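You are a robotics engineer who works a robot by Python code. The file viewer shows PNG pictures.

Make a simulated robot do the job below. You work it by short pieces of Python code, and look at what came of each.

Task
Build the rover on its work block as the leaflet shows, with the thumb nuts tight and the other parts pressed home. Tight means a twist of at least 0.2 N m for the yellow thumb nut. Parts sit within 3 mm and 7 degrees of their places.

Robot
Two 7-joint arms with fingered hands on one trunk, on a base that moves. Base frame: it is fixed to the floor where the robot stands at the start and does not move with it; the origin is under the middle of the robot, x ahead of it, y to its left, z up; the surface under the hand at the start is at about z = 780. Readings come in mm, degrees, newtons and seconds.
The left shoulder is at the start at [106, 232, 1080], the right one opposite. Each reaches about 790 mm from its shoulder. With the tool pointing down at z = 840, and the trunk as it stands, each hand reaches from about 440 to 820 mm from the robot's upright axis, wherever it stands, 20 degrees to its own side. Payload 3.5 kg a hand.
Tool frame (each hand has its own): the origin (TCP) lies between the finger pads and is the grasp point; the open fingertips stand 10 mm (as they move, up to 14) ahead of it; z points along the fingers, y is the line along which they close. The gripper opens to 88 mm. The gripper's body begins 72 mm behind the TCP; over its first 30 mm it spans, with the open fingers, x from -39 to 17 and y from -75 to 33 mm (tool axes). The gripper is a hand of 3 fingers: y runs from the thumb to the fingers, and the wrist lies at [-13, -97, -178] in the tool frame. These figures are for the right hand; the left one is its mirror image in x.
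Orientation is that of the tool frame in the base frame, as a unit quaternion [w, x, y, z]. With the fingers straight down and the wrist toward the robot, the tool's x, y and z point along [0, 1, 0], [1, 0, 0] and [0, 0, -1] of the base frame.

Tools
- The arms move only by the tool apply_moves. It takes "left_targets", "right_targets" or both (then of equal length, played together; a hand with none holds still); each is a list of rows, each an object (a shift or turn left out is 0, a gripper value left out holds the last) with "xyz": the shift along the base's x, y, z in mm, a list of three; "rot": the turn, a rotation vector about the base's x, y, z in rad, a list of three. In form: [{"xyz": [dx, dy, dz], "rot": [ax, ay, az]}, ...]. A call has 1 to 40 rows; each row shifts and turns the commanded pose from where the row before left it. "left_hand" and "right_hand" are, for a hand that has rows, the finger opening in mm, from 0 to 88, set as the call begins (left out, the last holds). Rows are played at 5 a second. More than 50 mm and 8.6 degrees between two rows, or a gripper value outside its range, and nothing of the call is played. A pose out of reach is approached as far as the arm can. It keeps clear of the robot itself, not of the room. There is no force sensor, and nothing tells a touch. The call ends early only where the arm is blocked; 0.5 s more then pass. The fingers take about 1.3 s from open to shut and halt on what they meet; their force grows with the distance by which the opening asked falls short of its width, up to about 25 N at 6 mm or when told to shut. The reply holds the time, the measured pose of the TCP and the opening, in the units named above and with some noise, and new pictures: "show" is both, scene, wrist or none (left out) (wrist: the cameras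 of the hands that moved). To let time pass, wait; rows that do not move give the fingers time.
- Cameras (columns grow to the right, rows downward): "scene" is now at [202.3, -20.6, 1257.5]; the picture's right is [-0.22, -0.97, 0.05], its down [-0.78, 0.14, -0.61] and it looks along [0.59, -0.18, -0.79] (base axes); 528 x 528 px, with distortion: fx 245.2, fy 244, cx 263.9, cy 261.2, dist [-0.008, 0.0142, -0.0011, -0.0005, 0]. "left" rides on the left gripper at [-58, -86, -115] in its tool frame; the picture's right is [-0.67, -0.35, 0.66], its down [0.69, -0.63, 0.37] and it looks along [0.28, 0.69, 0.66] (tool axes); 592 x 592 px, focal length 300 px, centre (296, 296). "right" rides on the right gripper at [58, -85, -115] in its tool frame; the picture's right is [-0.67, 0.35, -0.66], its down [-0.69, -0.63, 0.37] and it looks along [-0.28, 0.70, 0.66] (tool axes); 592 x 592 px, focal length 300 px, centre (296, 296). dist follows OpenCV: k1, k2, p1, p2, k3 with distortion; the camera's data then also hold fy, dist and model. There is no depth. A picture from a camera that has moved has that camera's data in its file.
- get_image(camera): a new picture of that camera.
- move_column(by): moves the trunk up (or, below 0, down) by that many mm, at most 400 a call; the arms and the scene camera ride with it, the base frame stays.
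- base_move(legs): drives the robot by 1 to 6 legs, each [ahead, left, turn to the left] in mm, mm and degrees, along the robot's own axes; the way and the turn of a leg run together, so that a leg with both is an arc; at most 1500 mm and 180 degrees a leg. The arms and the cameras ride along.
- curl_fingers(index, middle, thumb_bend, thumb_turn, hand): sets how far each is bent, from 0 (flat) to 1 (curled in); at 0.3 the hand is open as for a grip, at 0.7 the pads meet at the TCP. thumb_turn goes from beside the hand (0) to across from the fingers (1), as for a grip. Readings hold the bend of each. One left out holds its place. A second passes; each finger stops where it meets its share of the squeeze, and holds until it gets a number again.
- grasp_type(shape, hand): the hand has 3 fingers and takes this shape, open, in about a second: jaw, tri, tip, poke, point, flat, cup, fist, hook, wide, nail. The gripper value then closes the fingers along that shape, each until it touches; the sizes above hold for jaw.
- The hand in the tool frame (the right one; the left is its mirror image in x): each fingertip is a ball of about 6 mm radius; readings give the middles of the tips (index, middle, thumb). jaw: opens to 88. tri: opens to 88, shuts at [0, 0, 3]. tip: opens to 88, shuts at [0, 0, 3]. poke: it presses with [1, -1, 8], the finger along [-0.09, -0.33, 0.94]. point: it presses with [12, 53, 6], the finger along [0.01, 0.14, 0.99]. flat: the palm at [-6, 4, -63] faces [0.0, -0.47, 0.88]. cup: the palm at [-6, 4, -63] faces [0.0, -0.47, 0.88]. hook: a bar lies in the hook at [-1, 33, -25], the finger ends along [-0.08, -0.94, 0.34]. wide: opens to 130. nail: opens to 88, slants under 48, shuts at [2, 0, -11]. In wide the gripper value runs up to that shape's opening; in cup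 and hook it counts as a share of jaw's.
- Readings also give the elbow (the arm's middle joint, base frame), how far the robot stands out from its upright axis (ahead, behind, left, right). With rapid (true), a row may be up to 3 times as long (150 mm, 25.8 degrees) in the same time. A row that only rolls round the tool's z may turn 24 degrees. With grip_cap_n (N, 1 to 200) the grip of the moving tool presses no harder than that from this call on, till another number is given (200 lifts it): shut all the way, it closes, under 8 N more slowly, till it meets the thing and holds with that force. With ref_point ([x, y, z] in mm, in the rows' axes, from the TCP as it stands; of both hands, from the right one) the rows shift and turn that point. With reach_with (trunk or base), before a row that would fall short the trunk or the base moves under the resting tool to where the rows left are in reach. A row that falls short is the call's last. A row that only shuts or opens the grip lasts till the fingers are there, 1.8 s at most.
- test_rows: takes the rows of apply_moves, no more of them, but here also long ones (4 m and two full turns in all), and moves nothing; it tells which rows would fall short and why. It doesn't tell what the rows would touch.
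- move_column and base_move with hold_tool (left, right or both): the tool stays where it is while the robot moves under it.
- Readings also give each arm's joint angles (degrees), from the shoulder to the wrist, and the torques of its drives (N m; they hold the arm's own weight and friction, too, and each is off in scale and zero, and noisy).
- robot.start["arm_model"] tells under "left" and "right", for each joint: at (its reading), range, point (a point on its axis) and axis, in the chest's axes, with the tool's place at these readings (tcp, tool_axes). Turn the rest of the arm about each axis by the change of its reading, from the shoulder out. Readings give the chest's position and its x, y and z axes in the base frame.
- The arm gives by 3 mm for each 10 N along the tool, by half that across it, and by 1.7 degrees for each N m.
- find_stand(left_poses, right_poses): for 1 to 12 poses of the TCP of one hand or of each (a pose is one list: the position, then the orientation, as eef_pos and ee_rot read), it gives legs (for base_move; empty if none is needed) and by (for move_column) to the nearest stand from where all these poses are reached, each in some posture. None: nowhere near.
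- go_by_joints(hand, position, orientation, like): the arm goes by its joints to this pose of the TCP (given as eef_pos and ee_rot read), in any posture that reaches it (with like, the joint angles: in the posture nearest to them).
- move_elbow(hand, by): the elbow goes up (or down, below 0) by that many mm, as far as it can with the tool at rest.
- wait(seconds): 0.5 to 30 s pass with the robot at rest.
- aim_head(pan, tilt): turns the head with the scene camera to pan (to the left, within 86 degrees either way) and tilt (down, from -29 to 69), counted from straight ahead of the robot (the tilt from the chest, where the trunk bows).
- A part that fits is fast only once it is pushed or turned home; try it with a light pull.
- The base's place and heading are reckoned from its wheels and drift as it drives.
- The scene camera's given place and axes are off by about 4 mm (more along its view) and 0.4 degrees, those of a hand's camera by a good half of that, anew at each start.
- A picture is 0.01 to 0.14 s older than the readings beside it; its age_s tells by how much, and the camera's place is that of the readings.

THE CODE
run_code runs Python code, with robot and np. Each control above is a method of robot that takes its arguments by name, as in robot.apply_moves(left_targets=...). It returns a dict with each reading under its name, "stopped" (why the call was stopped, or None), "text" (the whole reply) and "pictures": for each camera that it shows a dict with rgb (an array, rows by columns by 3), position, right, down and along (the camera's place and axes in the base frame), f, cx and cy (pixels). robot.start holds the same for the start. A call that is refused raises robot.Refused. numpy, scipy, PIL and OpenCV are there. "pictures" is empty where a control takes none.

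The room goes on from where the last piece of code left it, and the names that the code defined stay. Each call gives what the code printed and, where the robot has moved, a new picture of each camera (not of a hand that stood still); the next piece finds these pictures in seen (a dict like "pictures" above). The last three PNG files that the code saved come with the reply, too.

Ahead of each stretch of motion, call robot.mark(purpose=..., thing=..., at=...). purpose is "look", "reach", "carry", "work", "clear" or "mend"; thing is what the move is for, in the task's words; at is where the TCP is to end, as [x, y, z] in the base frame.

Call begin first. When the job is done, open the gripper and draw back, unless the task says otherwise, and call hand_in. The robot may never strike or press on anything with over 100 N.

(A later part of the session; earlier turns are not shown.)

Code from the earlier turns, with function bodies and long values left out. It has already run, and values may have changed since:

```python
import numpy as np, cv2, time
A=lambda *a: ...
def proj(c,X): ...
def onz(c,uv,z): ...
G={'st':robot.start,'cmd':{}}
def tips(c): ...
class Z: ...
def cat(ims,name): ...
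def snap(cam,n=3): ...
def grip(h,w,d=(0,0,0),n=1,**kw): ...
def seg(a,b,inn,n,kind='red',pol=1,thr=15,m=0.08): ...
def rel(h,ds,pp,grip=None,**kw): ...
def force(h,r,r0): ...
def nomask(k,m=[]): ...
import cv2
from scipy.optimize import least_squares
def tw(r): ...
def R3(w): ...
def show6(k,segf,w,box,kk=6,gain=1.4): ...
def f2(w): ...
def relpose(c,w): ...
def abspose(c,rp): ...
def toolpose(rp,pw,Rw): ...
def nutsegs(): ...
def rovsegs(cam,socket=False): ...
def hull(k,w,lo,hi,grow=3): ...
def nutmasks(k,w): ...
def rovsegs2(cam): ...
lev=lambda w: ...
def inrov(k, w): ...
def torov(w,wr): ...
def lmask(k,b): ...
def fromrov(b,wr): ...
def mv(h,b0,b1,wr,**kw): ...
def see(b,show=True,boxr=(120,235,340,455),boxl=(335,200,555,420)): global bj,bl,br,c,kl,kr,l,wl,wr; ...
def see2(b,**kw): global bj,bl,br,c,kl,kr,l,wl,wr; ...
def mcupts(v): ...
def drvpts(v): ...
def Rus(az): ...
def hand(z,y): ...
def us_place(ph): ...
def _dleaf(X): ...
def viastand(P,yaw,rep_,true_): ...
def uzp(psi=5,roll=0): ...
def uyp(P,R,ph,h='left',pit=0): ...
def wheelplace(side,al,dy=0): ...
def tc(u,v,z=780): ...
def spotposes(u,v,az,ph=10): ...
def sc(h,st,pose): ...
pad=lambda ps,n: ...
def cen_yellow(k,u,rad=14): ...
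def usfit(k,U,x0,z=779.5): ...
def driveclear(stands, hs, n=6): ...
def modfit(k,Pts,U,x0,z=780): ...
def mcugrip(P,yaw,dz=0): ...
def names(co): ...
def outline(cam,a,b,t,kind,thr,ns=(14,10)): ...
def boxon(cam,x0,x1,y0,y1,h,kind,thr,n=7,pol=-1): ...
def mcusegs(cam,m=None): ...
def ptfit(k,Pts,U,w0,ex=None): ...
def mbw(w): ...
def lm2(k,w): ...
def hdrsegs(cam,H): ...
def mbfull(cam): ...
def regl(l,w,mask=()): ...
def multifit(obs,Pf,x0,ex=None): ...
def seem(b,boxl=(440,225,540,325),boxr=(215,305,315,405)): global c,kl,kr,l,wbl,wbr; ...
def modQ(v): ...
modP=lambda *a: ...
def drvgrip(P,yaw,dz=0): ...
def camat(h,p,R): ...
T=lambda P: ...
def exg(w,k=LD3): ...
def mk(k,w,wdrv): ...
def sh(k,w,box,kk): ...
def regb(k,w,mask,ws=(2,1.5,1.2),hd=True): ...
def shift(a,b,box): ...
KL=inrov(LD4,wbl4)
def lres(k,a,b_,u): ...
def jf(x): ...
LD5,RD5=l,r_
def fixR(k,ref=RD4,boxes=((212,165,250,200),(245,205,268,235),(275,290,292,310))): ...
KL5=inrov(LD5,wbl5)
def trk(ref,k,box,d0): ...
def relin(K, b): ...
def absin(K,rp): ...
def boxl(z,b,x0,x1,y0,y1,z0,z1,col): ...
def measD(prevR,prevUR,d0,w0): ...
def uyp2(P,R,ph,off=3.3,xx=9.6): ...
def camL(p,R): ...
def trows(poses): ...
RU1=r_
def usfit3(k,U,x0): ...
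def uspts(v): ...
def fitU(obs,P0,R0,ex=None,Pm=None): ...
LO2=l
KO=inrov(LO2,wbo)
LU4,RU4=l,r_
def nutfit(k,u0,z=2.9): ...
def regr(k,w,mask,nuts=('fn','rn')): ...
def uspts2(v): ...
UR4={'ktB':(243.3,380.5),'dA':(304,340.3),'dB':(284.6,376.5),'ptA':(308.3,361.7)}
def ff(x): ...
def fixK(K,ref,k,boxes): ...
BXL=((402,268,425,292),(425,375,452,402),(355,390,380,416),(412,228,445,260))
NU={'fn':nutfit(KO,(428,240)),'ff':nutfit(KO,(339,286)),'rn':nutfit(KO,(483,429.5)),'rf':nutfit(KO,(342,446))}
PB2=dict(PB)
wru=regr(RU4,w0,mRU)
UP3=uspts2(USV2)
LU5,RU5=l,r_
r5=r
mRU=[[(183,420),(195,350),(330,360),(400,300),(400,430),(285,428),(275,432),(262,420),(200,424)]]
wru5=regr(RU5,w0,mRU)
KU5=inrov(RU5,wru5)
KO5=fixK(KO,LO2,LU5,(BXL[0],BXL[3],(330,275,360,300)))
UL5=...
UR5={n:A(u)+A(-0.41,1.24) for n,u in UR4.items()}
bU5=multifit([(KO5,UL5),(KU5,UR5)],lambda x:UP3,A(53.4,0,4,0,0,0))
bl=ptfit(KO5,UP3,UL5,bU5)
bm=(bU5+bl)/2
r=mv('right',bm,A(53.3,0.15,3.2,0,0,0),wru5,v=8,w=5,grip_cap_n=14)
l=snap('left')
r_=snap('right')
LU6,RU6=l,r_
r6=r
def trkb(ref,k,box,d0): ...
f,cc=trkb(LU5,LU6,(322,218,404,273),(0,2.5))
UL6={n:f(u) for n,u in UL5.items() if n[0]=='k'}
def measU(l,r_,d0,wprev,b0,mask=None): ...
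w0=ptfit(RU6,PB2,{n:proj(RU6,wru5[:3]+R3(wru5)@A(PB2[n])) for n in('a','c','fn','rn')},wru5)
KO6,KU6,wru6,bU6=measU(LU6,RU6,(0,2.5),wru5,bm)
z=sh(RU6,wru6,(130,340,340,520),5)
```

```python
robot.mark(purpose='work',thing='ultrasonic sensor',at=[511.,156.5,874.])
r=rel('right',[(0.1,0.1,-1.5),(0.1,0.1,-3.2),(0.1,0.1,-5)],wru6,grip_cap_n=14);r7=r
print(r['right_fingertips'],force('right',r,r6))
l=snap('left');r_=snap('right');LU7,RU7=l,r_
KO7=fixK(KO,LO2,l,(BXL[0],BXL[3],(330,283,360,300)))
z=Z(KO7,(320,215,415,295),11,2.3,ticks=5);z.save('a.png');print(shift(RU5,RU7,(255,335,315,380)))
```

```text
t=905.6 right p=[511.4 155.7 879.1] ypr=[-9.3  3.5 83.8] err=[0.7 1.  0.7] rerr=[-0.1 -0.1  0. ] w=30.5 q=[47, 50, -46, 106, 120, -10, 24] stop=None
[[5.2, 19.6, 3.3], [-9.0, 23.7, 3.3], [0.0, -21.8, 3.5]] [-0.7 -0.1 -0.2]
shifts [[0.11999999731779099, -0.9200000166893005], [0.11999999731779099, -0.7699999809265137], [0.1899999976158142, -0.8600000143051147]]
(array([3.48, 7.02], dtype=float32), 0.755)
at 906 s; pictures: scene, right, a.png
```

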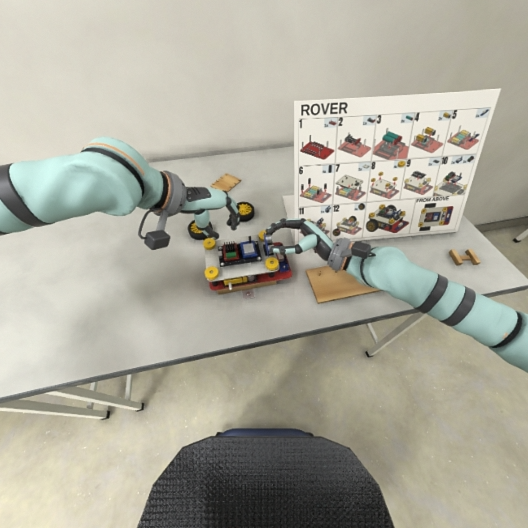

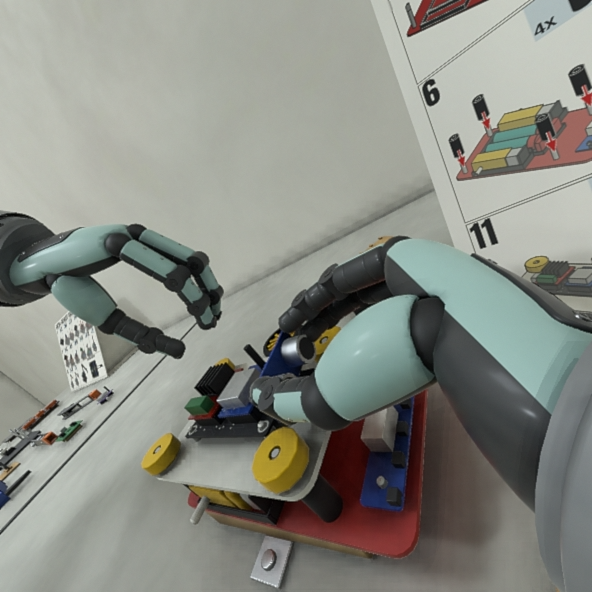

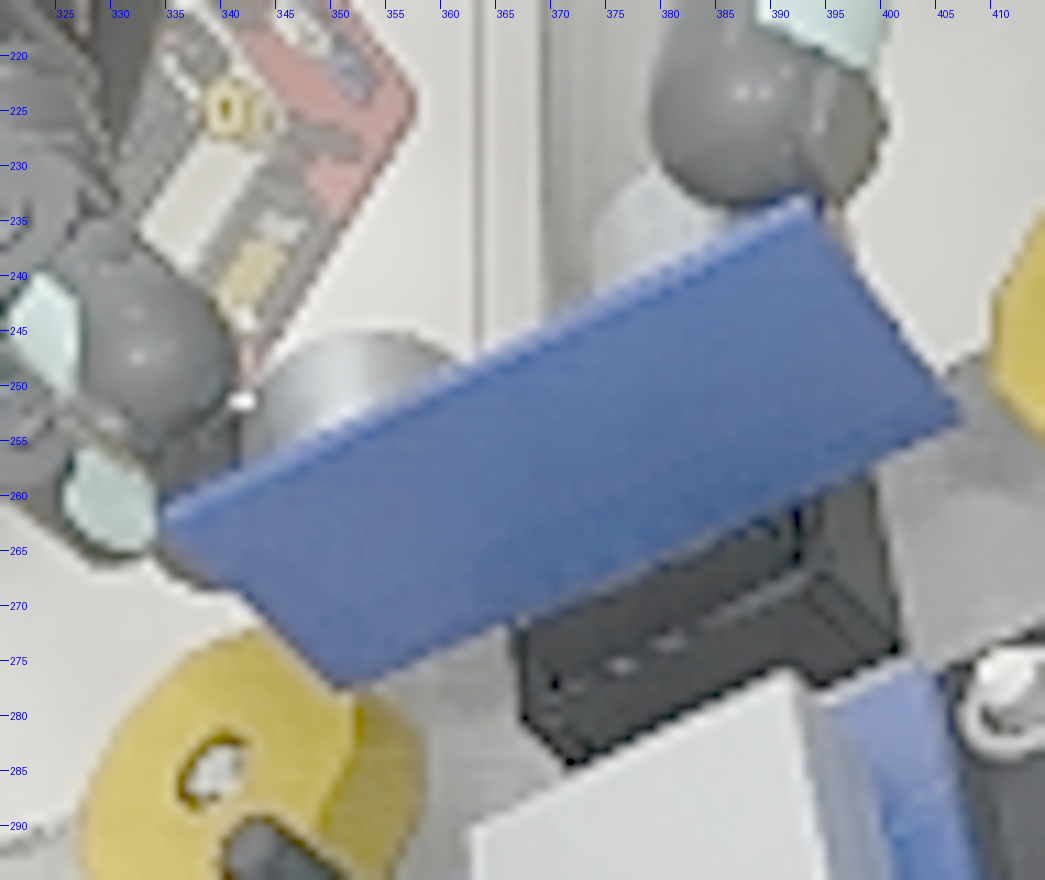

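```python
UL7={'ktB':(393.5,234),'ktA':(334,262.3),'kbB':(407.7,252.8),'kbA':(351,278.2)}
b7=ptfit(KO7,UP3,UL7,A(53.4,0,-5,0,0,0),ex=lambda w:np.r_[(w[0]-53.4)*1,(w[1]-0.15)*1])
wru7=regr(RU7,wru6,mRU);KU7=inrov(RU7,wru7)
z=Z(KU7,(230,300,350,420),8,1.9)
for n,p in UP3.items(): z.dot(b7[:3]+R3(b7)@A(p))
z.save('a.png')
t=(tips(RU7)-wru7[:3])@R3(wru7);print(t.round(1),((t-b7[:3])@R3(b7)).round(1))
Z(LU7,(290,140,450,310),6,1.7).save('b.png')
```

```text
ptfit [53.44 -0.02 -5.19 -0.09 -2.09  4.76] 0.39
fit [524.66 224.06 848.68 -98.04   0.15  -0.04] n 55 / 144 med 0.16 sd [0.37 0.68 0.41 0.1  0.14 0.14]
[[ 66.   15.7  36.5]
 [ 67.7  20.6  22.7]
 [ 65.5 -25.3  28.8]] [[ 14.1  19.1  39.8]
 [ 15.3  22.9  25.5]
 [ 13.4 -22.4  35.5]]
at 906 s; pictures: a.png, b.png
```

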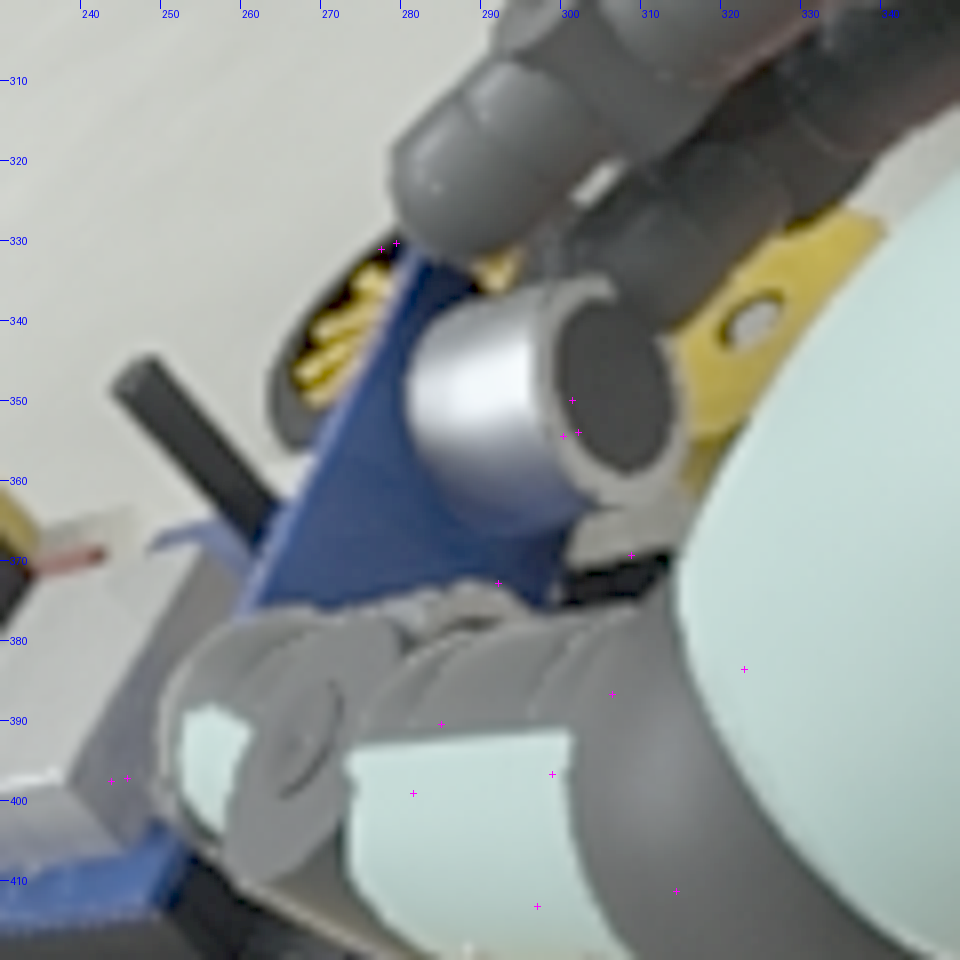

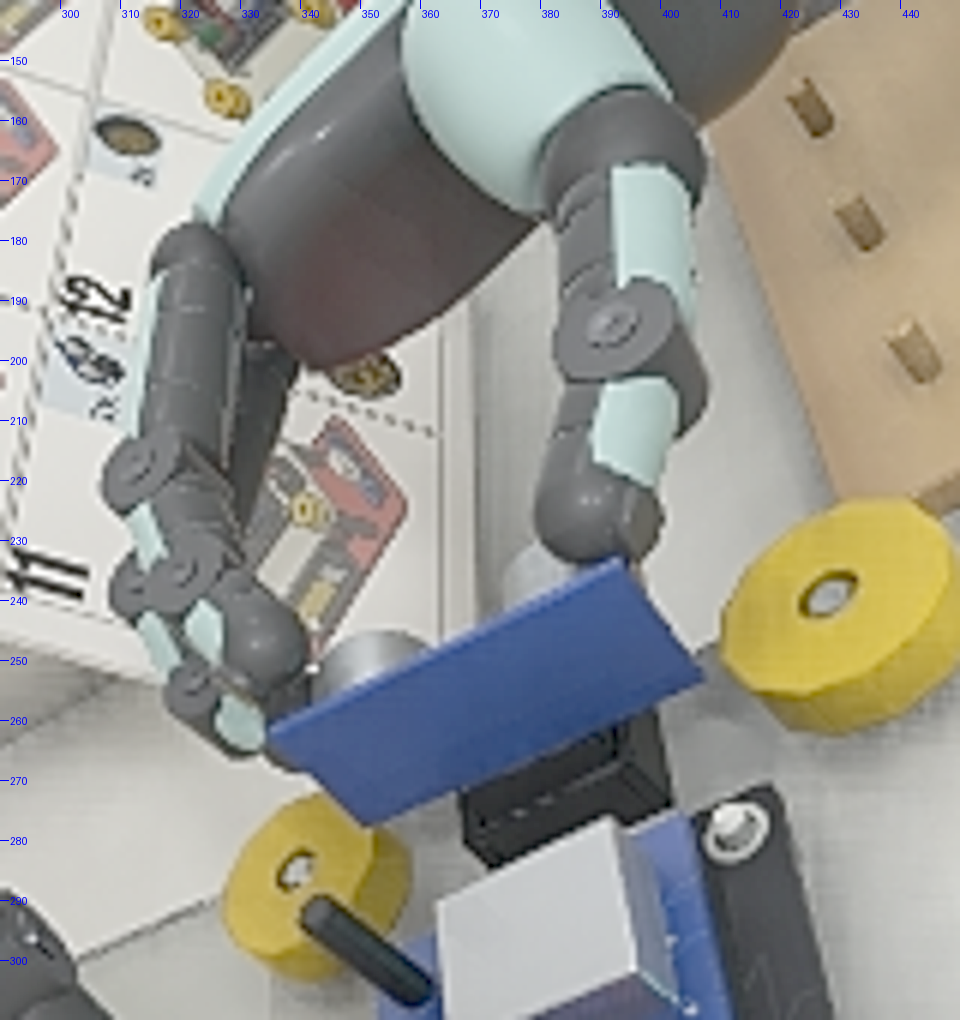

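```python
t0=(tips(RU7)-wru7[:3])@R3(wru7)
def ff2(x):
    b=x[:6];d=x[6:9];K=dict(KU7);K['position']=KU7['position']+d
    T=lambda n:b[:3]+R3(b)@A(UP3[n])
    return np.r_[np.concatenate([proj(KO7,T(n))-A(u) for n,u in UL7.items()]),proj(K,T('dA'))-A(307,348.3),lres(K,T('ktA'),T('ktB'),(259.3,376.5)),lres(K,T('ktA'),T('ktB'),(280,332.5)),
      (proj(KO7,t0[2]+d)-A(388.8,224.7))*0.7,(proj(KO7,t0[0]+d)-A(332.7,247.5))*0.7,(b[0]-53.4)*1.5,(b[1]-0.15)*1.2,d*0.1]
s_=least_squares(ff2,np.r_[b7,0,0,0]);print(s_.x.round(2),s_.fun.round(1));b7=s_.x[:6];dR=s_.x[6:]
t=t0+dR;print(t.round(1),((t-b7[:3])@R3(b7)).round(1))
z=Z(KO7,(310,200,420,300),9,1.8)
for tt in t: z.ball(tt,6)
z.save('a.png')
```

```text
[53.49  0.18 -5.08  0.44 -2.31  5.18 -4.78  1.09 -0.5 ] [-0.  -0.3  0.3  0.2 -0.1  0.1 -0.7 -0.1 -0.3  0.4 -0.1  0.3  1.  -0.1 -0.3  0.4  0.1  0.  -0.5  0.1 -0.1]
[[ 61.3  16.8  36. ]
 [ 62.9  21.7  22.2]
 [ 60.8 -24.2  28.3]] [[  9.5  20.2  39.1]
 [ 10.7  23.8  24.8]
 [  8.4 -21.3  35.2]]
at 906 s; pictures: a.png
```

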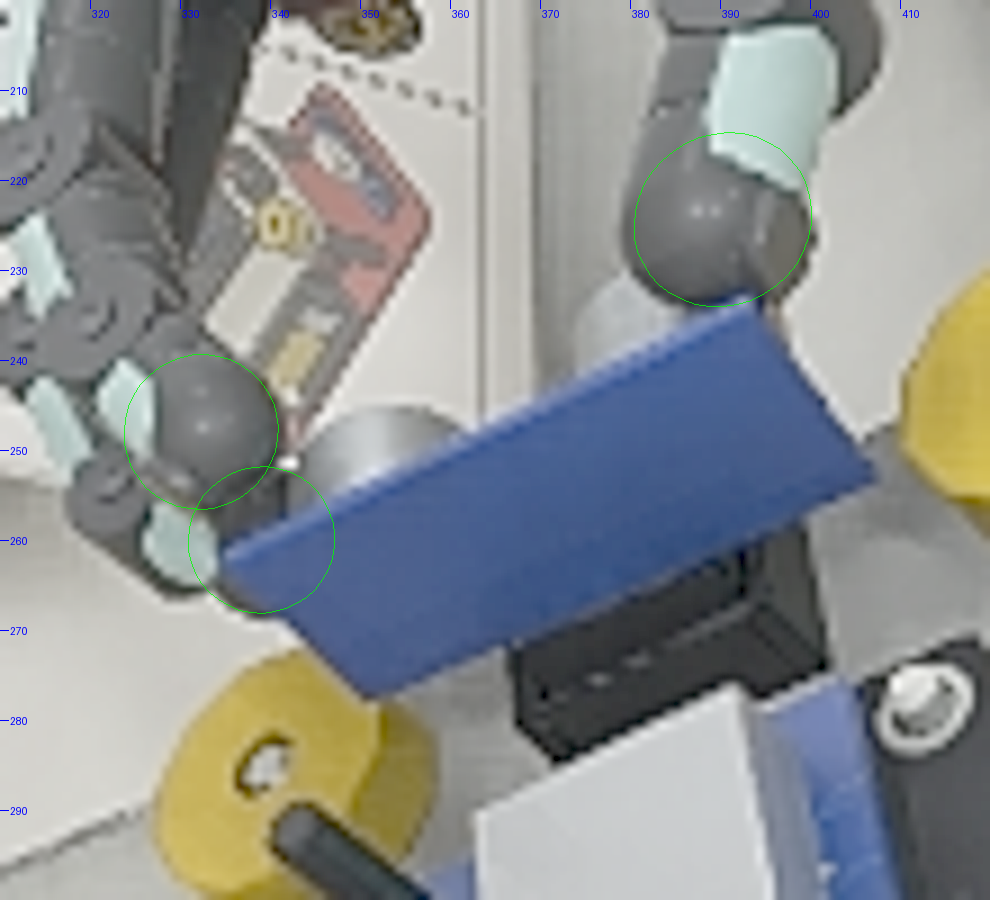

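```python
r=rel('right',[(0,0.3,0),(0.3,1.2,0),(0.7,2.4,-2.5),(0.7,2.4,-6.5),(0.7,2.4,-9.6)],wru6,grip=50,grip_cap_n=18);r8=r
print(r['right_fingertips'],force('right',r,r6))
l=snap('left');r_=snap('right');LU8,RU8=l,r_
KO8=fixK(KO,LO2,l,(BXL[0],(425,375,452,402),(355,390,380,416)))
z=Z(KO8,(310,200,430,305),9,1.9,ticks=5)
bs=A(53.4,0.15,-7.5,0,0,0);boxl(z,bs,0,0,-21.9,21.9,13.3,34.6,(255,255,0,160));z.save('a.png')
Z(r_,(220,290,360,470),5.5,1.8).save('b.png')
```

```text
t=907.7 right p=[513.7 153.8 869.7] ypr=[-9.2  3.4 83.7] err=[0.7 0.2 1. ] rerr=[-0.2 -0.   0.1] w=48.2 q=[45, 47, -44, 105, 121, -12, 22] stop=None
[[4.5, 31.2, 3.3], [-9.0, 30.9, 3.0], [1.1, -31.7, 3.0]] [ 0.2  0.4 -0.1]
shifts [[0.17000000178813934, -0.8299999833106995], [-0.0, -1.3700000047683716], [0.18000000715255737, -1.25]]
at 908 s; pictures: scene, right, a.png, b.png
```

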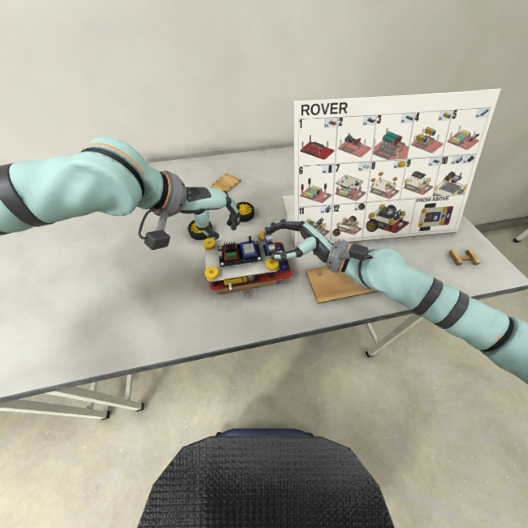

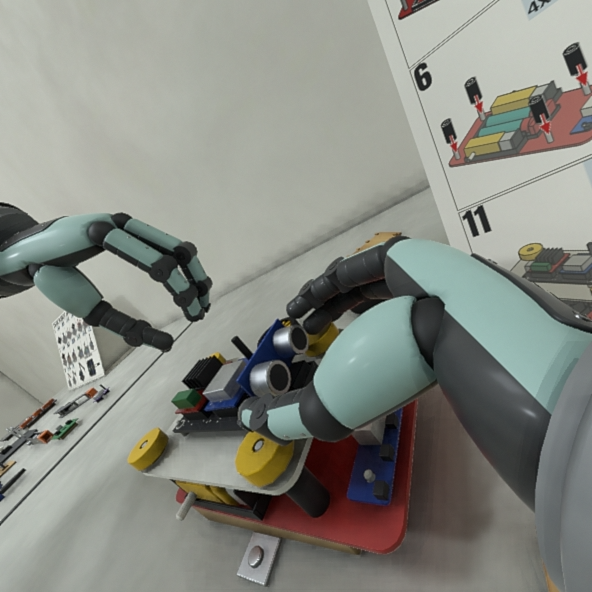

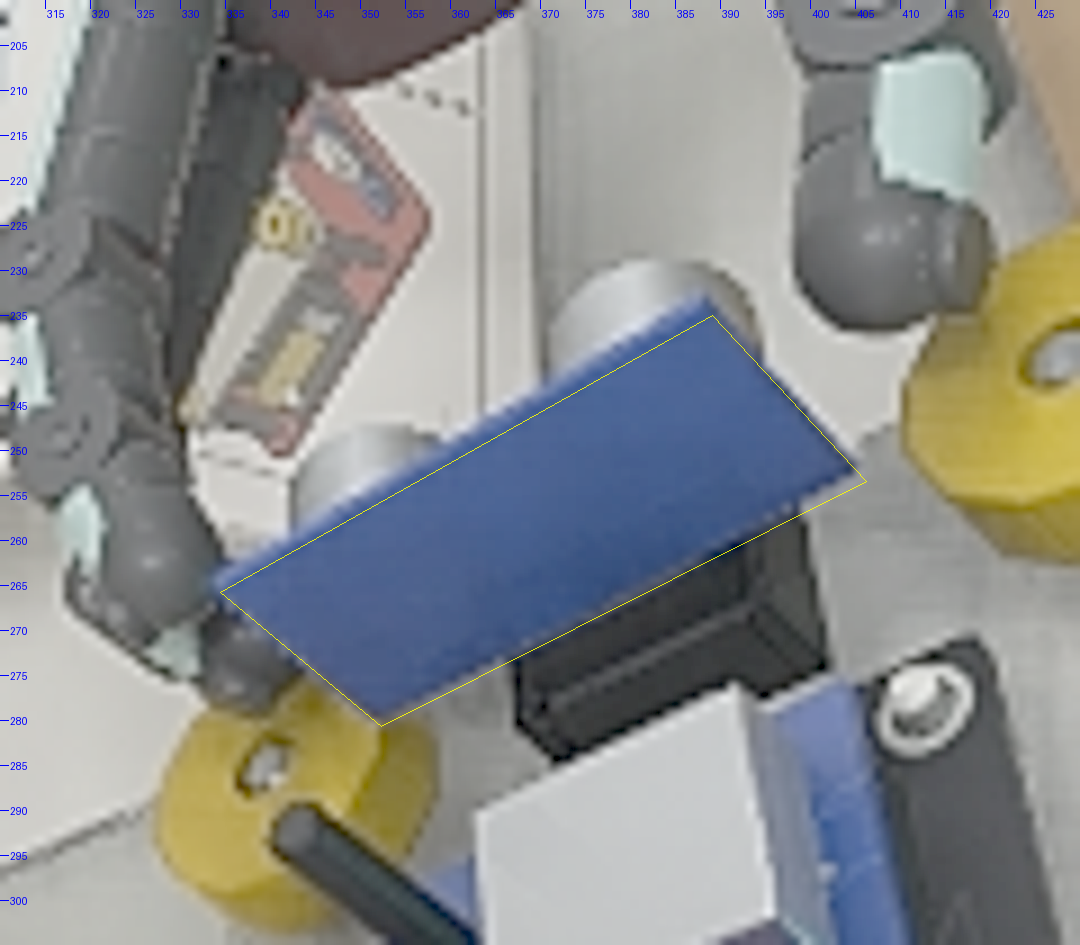

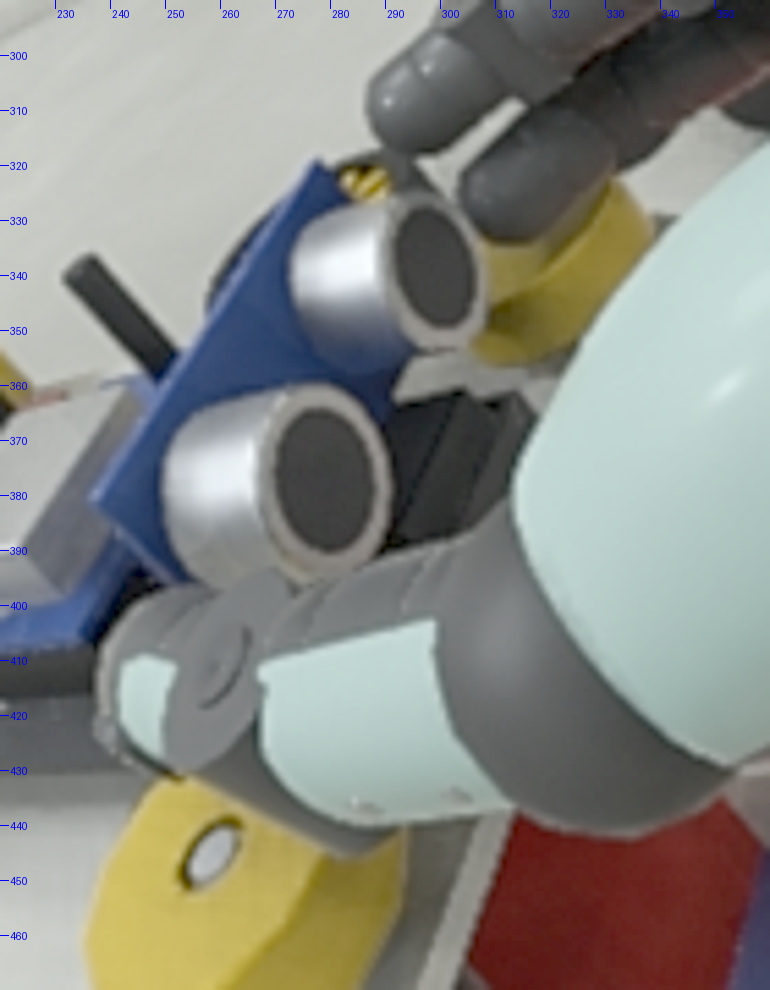

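```python
UL8={'ktB':(388.6,233.9),'ktA':(333,265),'kbB':(405.7,252),'kbA':(351.7,279.8)}
KO8=fixK(KO,LO2,LU8,(BXL[0],))
UR8={'ktB':(236.3,380),'btA':(278,318.5),'dA':(299.5,338.7),'dB':(279.3,377),'ptA':(304.7,360.7)}
KU8=inrov(RU8,wru7);t0=(tips(RU8)-wru7[:3])@R3(wru7)
def ff3(x,KL_,UL_,KR_,UR_,t0,tp):
    b=x[:6];d=x[6:9];K=dict(KR_);K['position']=KR_['position']+d
    T=lambda n:b[:3]+R3(b)@A(UP3[n])
    return np.r_[np.concatenate([proj(KL_,T(n))-A(u) for n,u in UL_.items()]),np.concatenate([proj(K,T(n))-A(u) for n,u in UR_.items()]),
      np.concatenate([(proj(KL_,t0[i]+d)-A(u))*0.5 for i,u in tp.items()]),(b[0]-53.4)*1.5,(b[1]-0.15)*1.2,d*0.1]
s_=least_squares(ff3,np.r_[b7,dR],args=(KO8,UL8,KU8,UR8,t0,{2:(408,226.5),0:(326.5,262)}));print(s_.x.round(2),s_.fun.round(1));b8=s_.x[:6];dR=s_.x[6:]
t=t0+dR;print(t.round(1),((t-b8[:3])@R3(b8)).round(1))
```

```text
shifts [[0.17000000178813934, -0.8299999833106995]]
[53.43  0.11 -6.38  0.47  0.93 -0.02 -4.95  0.59 -1.21] [-0.5 -0.5  0.6 -0.1 -0.3  0.4 -0.1  0.4 -0.7  0.4  0.  -0.1 -0.1  0.4  0.2 -0.2  0.5 -0.4  0.5 -0.6  0.1  0.3  0.  -0.1 -0.5  0.1 -0.1]
[[ 62.9  30.5  26. ]
 [ 64.7  30.9  12.6]
 [ 62.3 -32.1  18.9]] [[  9.2  30.3  32.5]
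 [ 11.2  30.7  19.2]
 [  8.2 -32.3  25.4]]
at 908 s; pictures: none, as the robot has not moved
```

```python
r=grip('right',32,d=R3(wru6)@A(0,0.7,-1.2),grip_cap_n=18);r9=r;print(force('right',r,r8))
r=rel('right',[(0,0,-1.3),(0,0,-2.5),(0,0,-3.3)],wru6,grip_cap_n=18);print(r['right_fingertips'],force('right',r,r8))
def viewU(l,name='a.png'):
    K=fixK(KO,LO2,l,(BXL[0],))
    f,cc=trkb(LU8,l,(330,229,410,283),(0,0));ULn={n:f(u) for n,u in UL8.items()};print(round(cc,3),{n:(u-A(UL8[n])).round(1) for n,u in ULn.items()})
    b=ptfit(K,UP3,ULn,b8,ex=lambda w:np.r_[(w[0]-53.4)*1.5,(w[1]-0.15)*1.2])
    z=Z(K,(310,200,430,305),9,1.9,ticks=5);boxl(z,bs,0,0,-21.9,21.9,13.3,34.6,(255,255,0,160));z.save(name);return b
l=snap('left');r_=snap('right');LU9,RU9=l,r_;b=viewU(LU8);b9=viewU(l)
Z(r_,(220,290,360,470),5.5,1.8).save('b.png')
```

```text
t=908.3 right p=[512.3 153.1 868. ] ypr=[-9.1  3.4 83.7] err=[-1.4 -0.4  0.5] rerr=[-0.1 -0.   0.2] w=39.0 q=[44, 47, -44, 104, 121, -13, 22] stop=None
tips [[4.5, 24.4, 3.6], [-9.6, 24.8, 3.2], [-0.5, -26.4, 3.6]]
[ 0.2 -0.2  0. ]
t=909.4 right p=[512.9 155.5 866.8] ypr=[-9.2  3.7 83.8] err=[-0.7  2.   2.5] rerr=[-0.1 -0.3  0.1] w=34.1 q=[44, 46, -43, 104, 121, -13, 22] stop=None
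[[5.4, 24.5, 3.0], [-8.9, 20.7, 3.7], [0.8, -23.9, 2.6]] [-0.  -0.3 -6.3]
shifts [[0.17000000178813934, -0.8299999833106995]]
1.0 {'ktB': array([-0.,  0.]), 'ktA': array([-0.,  0.]), 'kbB': array([ 0., -0.]), 'kbA': array([ 0., -0.])}
ptfit [53.47 -0.13 -5.71  0.26 -0.93  0.33] 0.4
shifts [[-0.5299999713897705, -0.5400000214576721]]
0.998 {'ktB': array([-1.4,  0. ]), 'ktA': array([-0.4,  0.7]), 'kbB': array([-1.2,  0.1]), 'kbA': array([-0.2,  0.7])}
ptfit [53.52 -0.14 -6.2   0.66  0.07 -0.51] 0.41
at 909 s; pictures: scene, right, a.png, b.png
```

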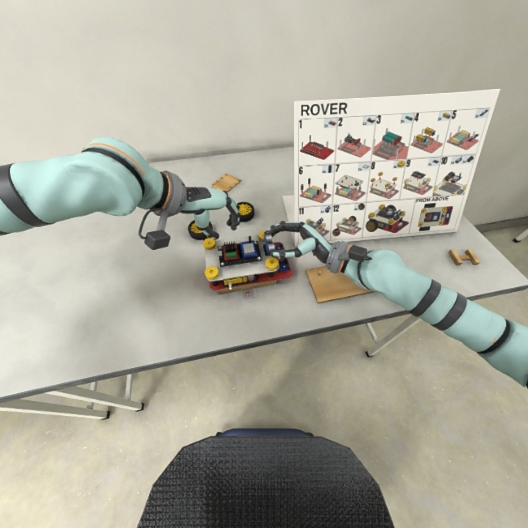

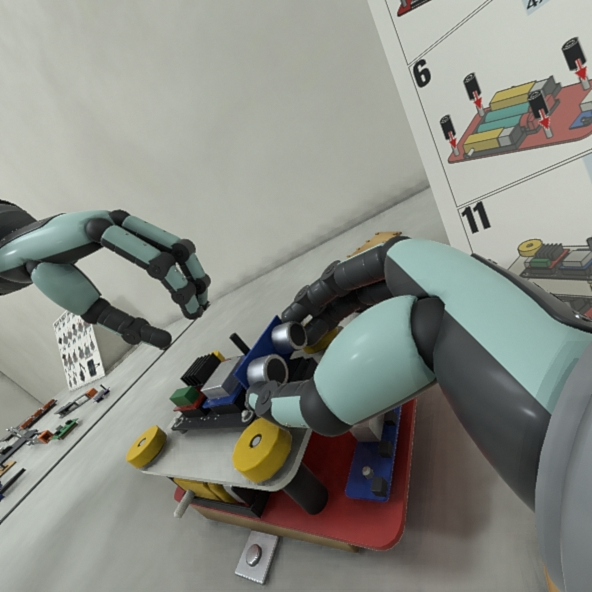

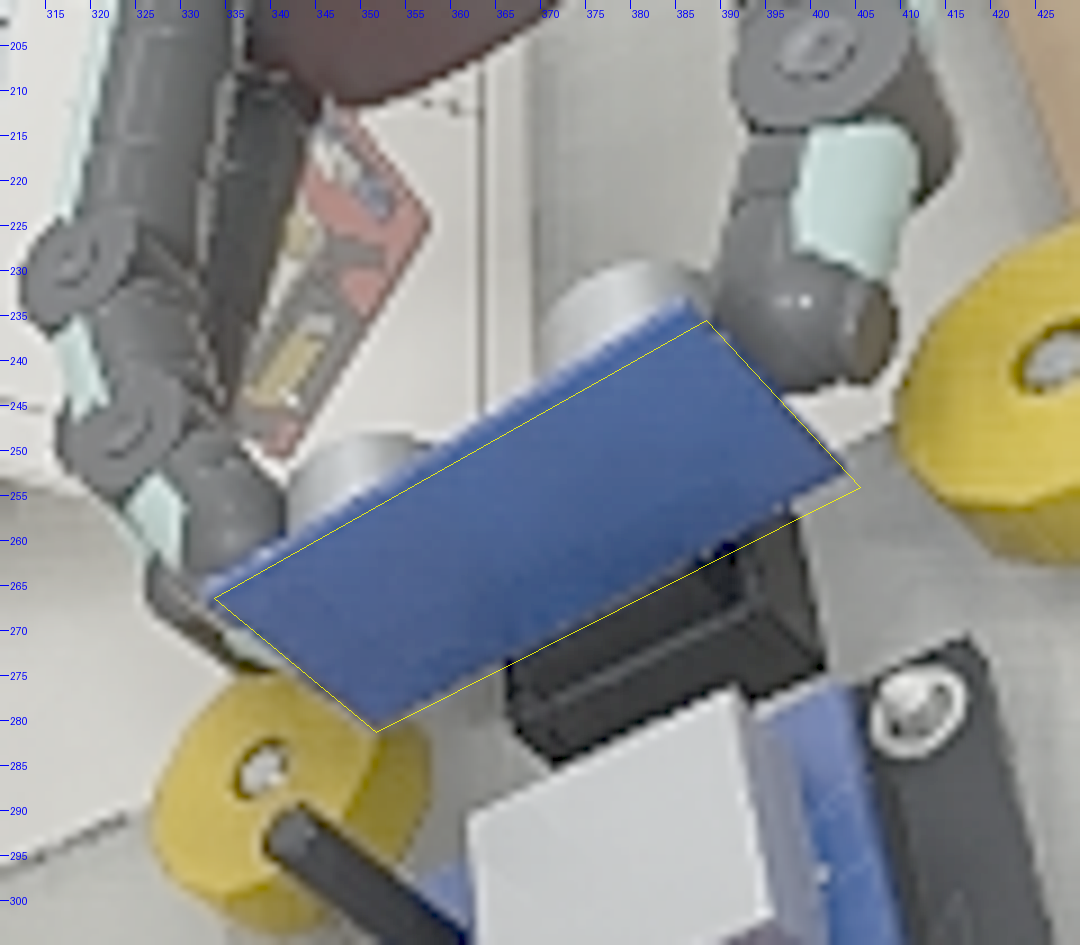

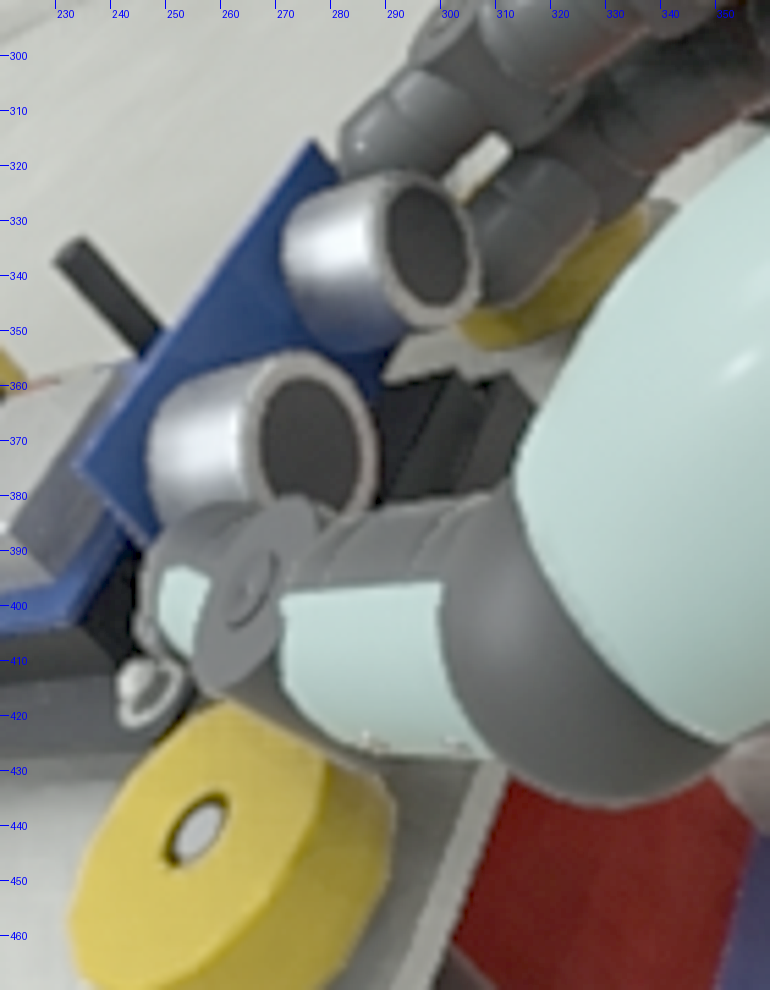

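```python
r=rel('right',[(0,0,2.3),(0,0,4.3),(0,0,5.5)],wru6,grip_cap_n=18);print(r['right_fingertips'],force('right',r,r8))
l=snap('left');r_=snap('right');b=viewU(l)
Z(r_,(220,290,360,470),5.5,1.8).save('b.png')
```

```text
t=910.4 right p=[513.2 154.4 869.4] ypr=[-9.1  3.4 83.6] err=[-0.4  0.9 -0.3] rerr=[-0.2 -0.   0.2] w=34.0 q=[45, 47, -44, 105, 121, -12, 23] stop=None
[[4.5, 23.9, 3.6], [-10.1, 22.8, 2.5], [-0.9, -24.2, 2.8]] [-0.2 -0.8  4.3]
shifts [[-1.4800000190734863, -1.2200000286102295]]
0.998 {'ktB': array([-1. , -0.5]), 'ktA': array([-1.1, -0.1]), 'kbB': array([-1.2, -0.4]), 'kbA': array([-1.2,  0. ])}
ptfit [53.47 -0.15 -6.21  0.99 -0.52  0.57] 0.4
at 910 s; pictures: scene, a.png, b.png
```

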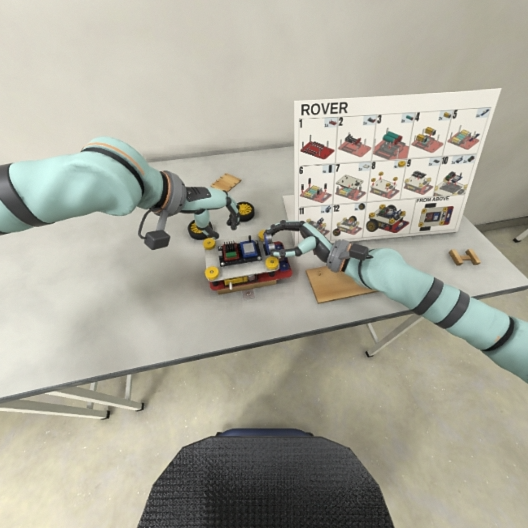

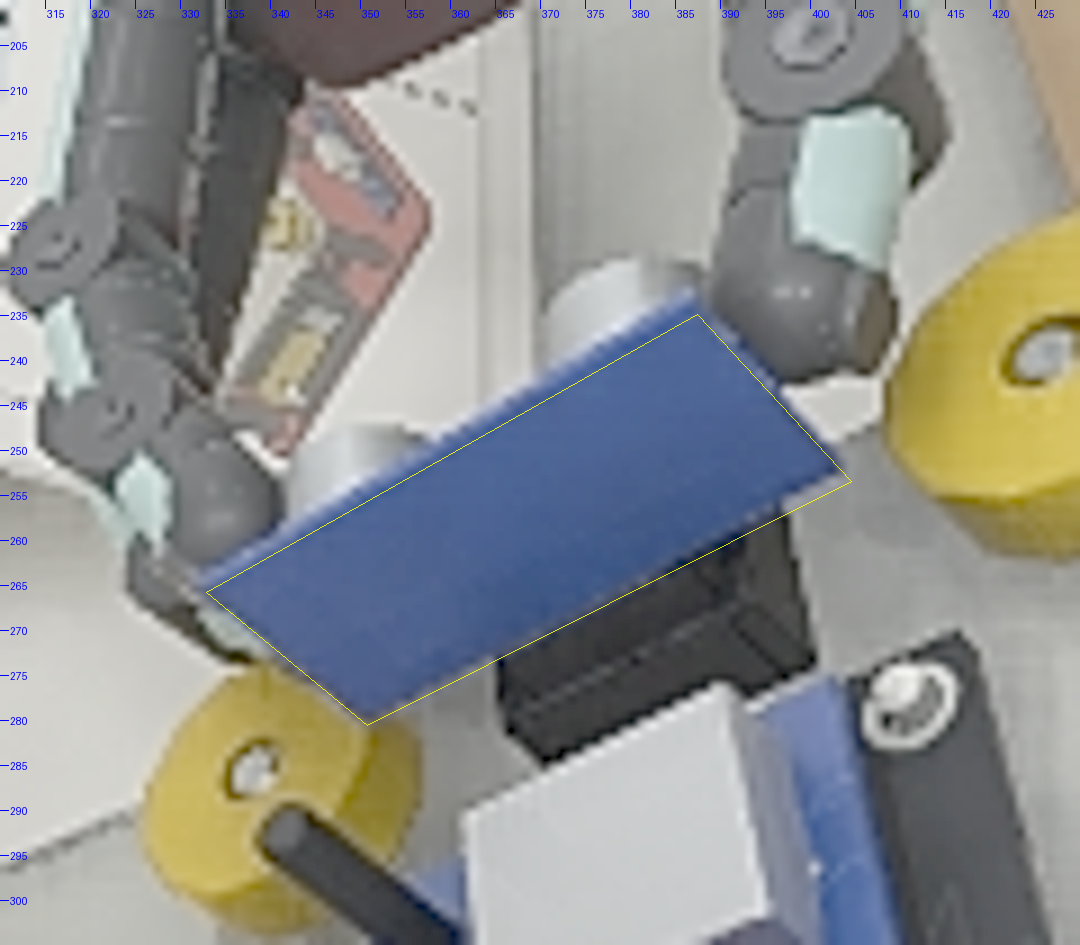

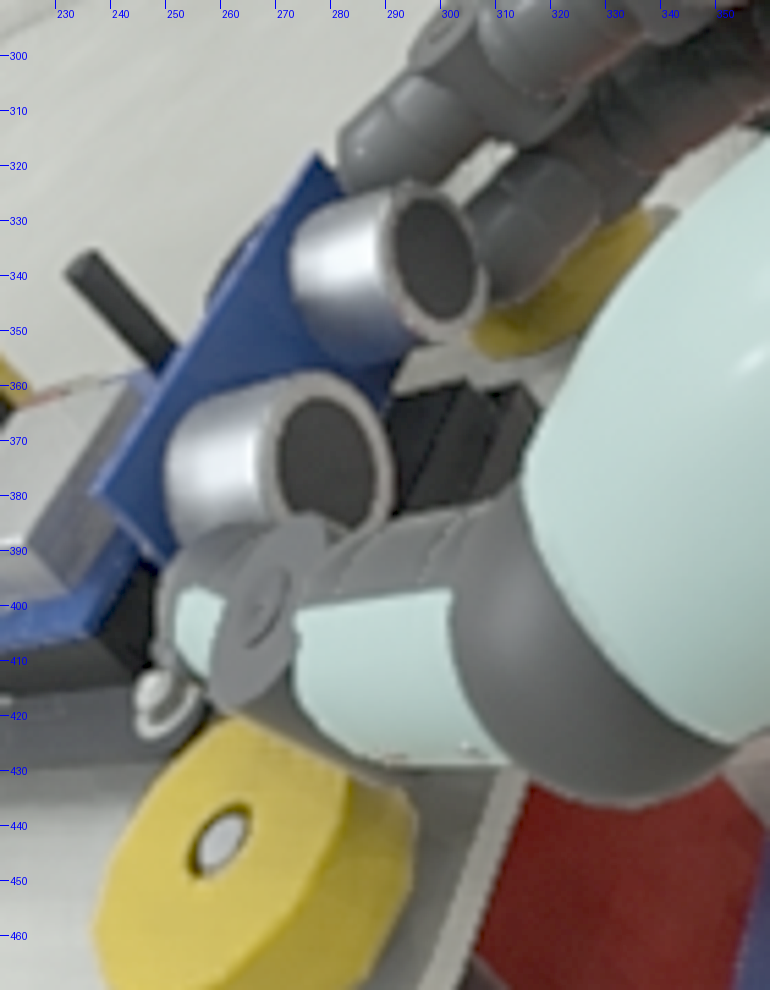

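```python
cat([Z(LO2,(245,455,335,565),8,1.8).im,Z(LD5,(185,405,265,500),9,1.8).im],'a.png')
cat([Z(LO2,(495,350,560,410),12,1.5,ticks=5).im,Z(RU4,(170,470,230,530),12,1.5,ticks=5).im],'b.png')
Z(RU1,(325,400,450,570),6,1.5).im.rotate(90,expand=True).save('c.png')
```

```text
at 910 s; pictures: a.png, b.png, c.png
```

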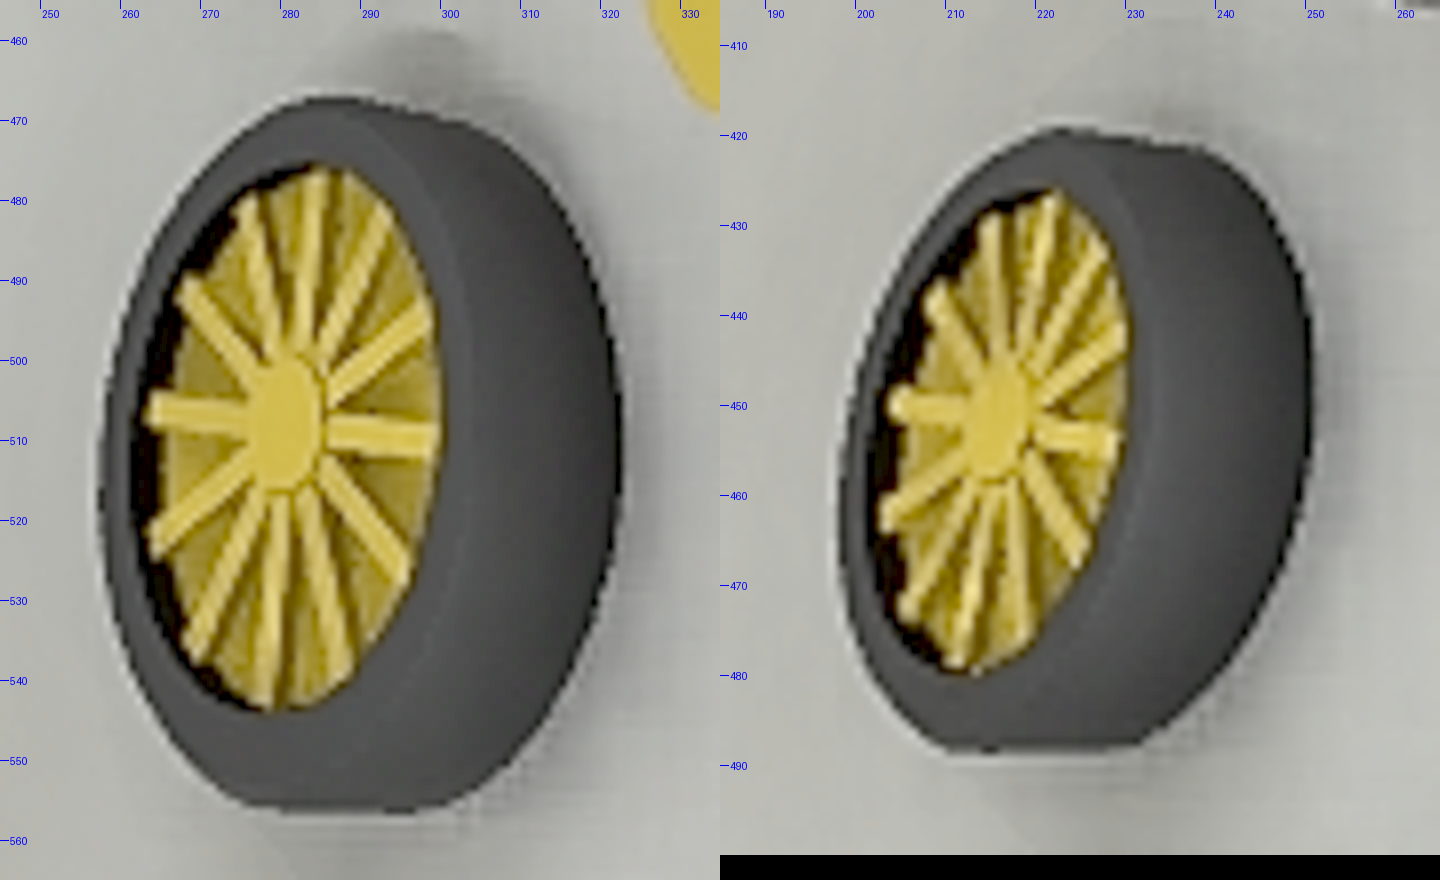

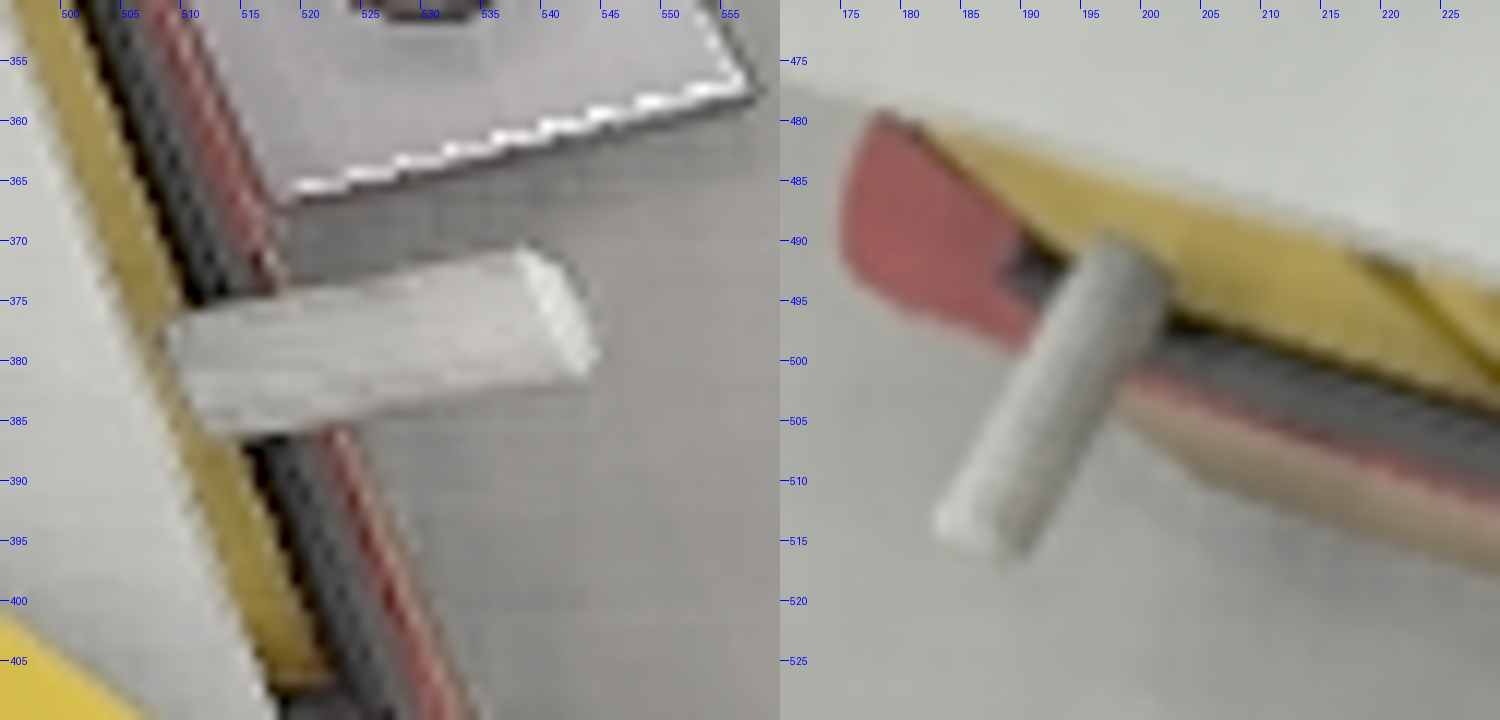

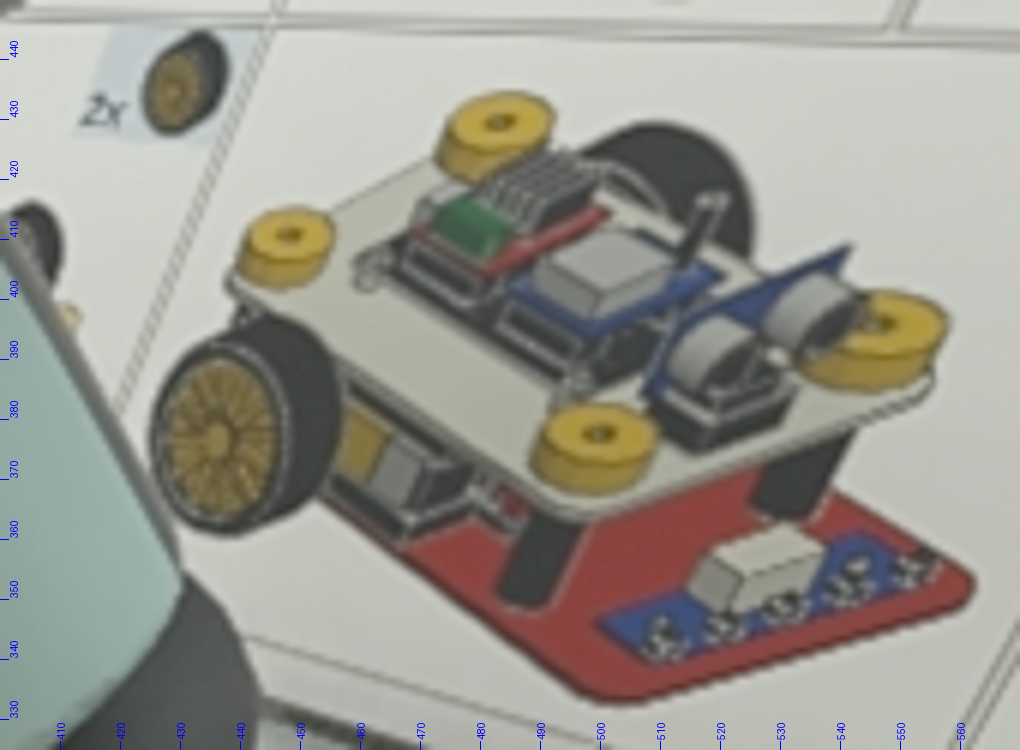

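```python
def wbasis(n):
    n=A(n)/np.linalg.norm(n);a=np.cross(n,A(1,0,0)) if abs(n[0])<0.8 else np.cross(n,A(0,1,0));a/=np.linalg.norm(a);return a,np.cross(n,a),n
def wsel(C,P,n,Rw,Ww,N=72):
    # which rim points (angle,face) are on the silhouette for camera C ; P: centre of inner face, n: toward outer face
    a,b,n=wbasis(n);t=np.linspace(0,2*np.pi,N,endpoint=False);d=np.cos(t)[:,None]*a+np.sin(t)[:,None]*b;v=C-P;h=v@n
    rho=np.linalg.norm(v-h*n);m=(d@v-Rw)/max(rho,1e-6);o=[]
    for f,hh in ((0,0),(1,Ww)):
        facevis=(h<0) if f==0 else (h>Ww)
        o.append(t[(m<-0.15) if facevis else (m>0.15)])
    return o
def wsegs(sel,C,P,n,Rw,Ww,thr=25,lines=True):
    a,b,n=wbasis(n);o=[]
    for t,hh in zip(sel,(0,Ww)):
        if len(t)==0: continue
        d=np.cos(t)[:,None]*a+np.sin(t)[:,None]*b;tt=-np.sin(t)[:,None]*a+np.cos(t)[:,None]*b;X=P+n*hh+Rw*d
        cen=P+n*Ww/2;o.append((X,X+(cen-X)*0.01,X+0.3*tt,'gray',-1,thr))
    if lines:
        v=C-P;h=v@n;w=v-h*n;rho=np.linalg.norm(w)
        if rho>Rw*1.3:
            w/=rho;u=np.cross(n,w);c_=Rw/rho;s__=np.sqrt(1-c_*c_)
            for sg in (-1,1):
                d=w*c_+u*s__*sg;o.append(seg(P+Rw*d,P+Rw*d+n*Ww,-d,6,'gray',-1,thr,m=0.15))
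    return o
KLa=nomask(KL5);KOa=nomask(KO);KLb=nomask(KL)
zt=-71.
for nm,k,u in (('A',KOa,(280.7,507.8)),('B',KLa,(216,452)),('A',KLa,(276,590))): print(nm,onz(k,u,zt+21).round(1))
```

```text
A [-84.6 139.9 -50. ]
B [ 29.6 182.3 -50. ]
A [-82.6 141.6 -50. ]
at 910 s; pictures: none, as the robot has not moved
```

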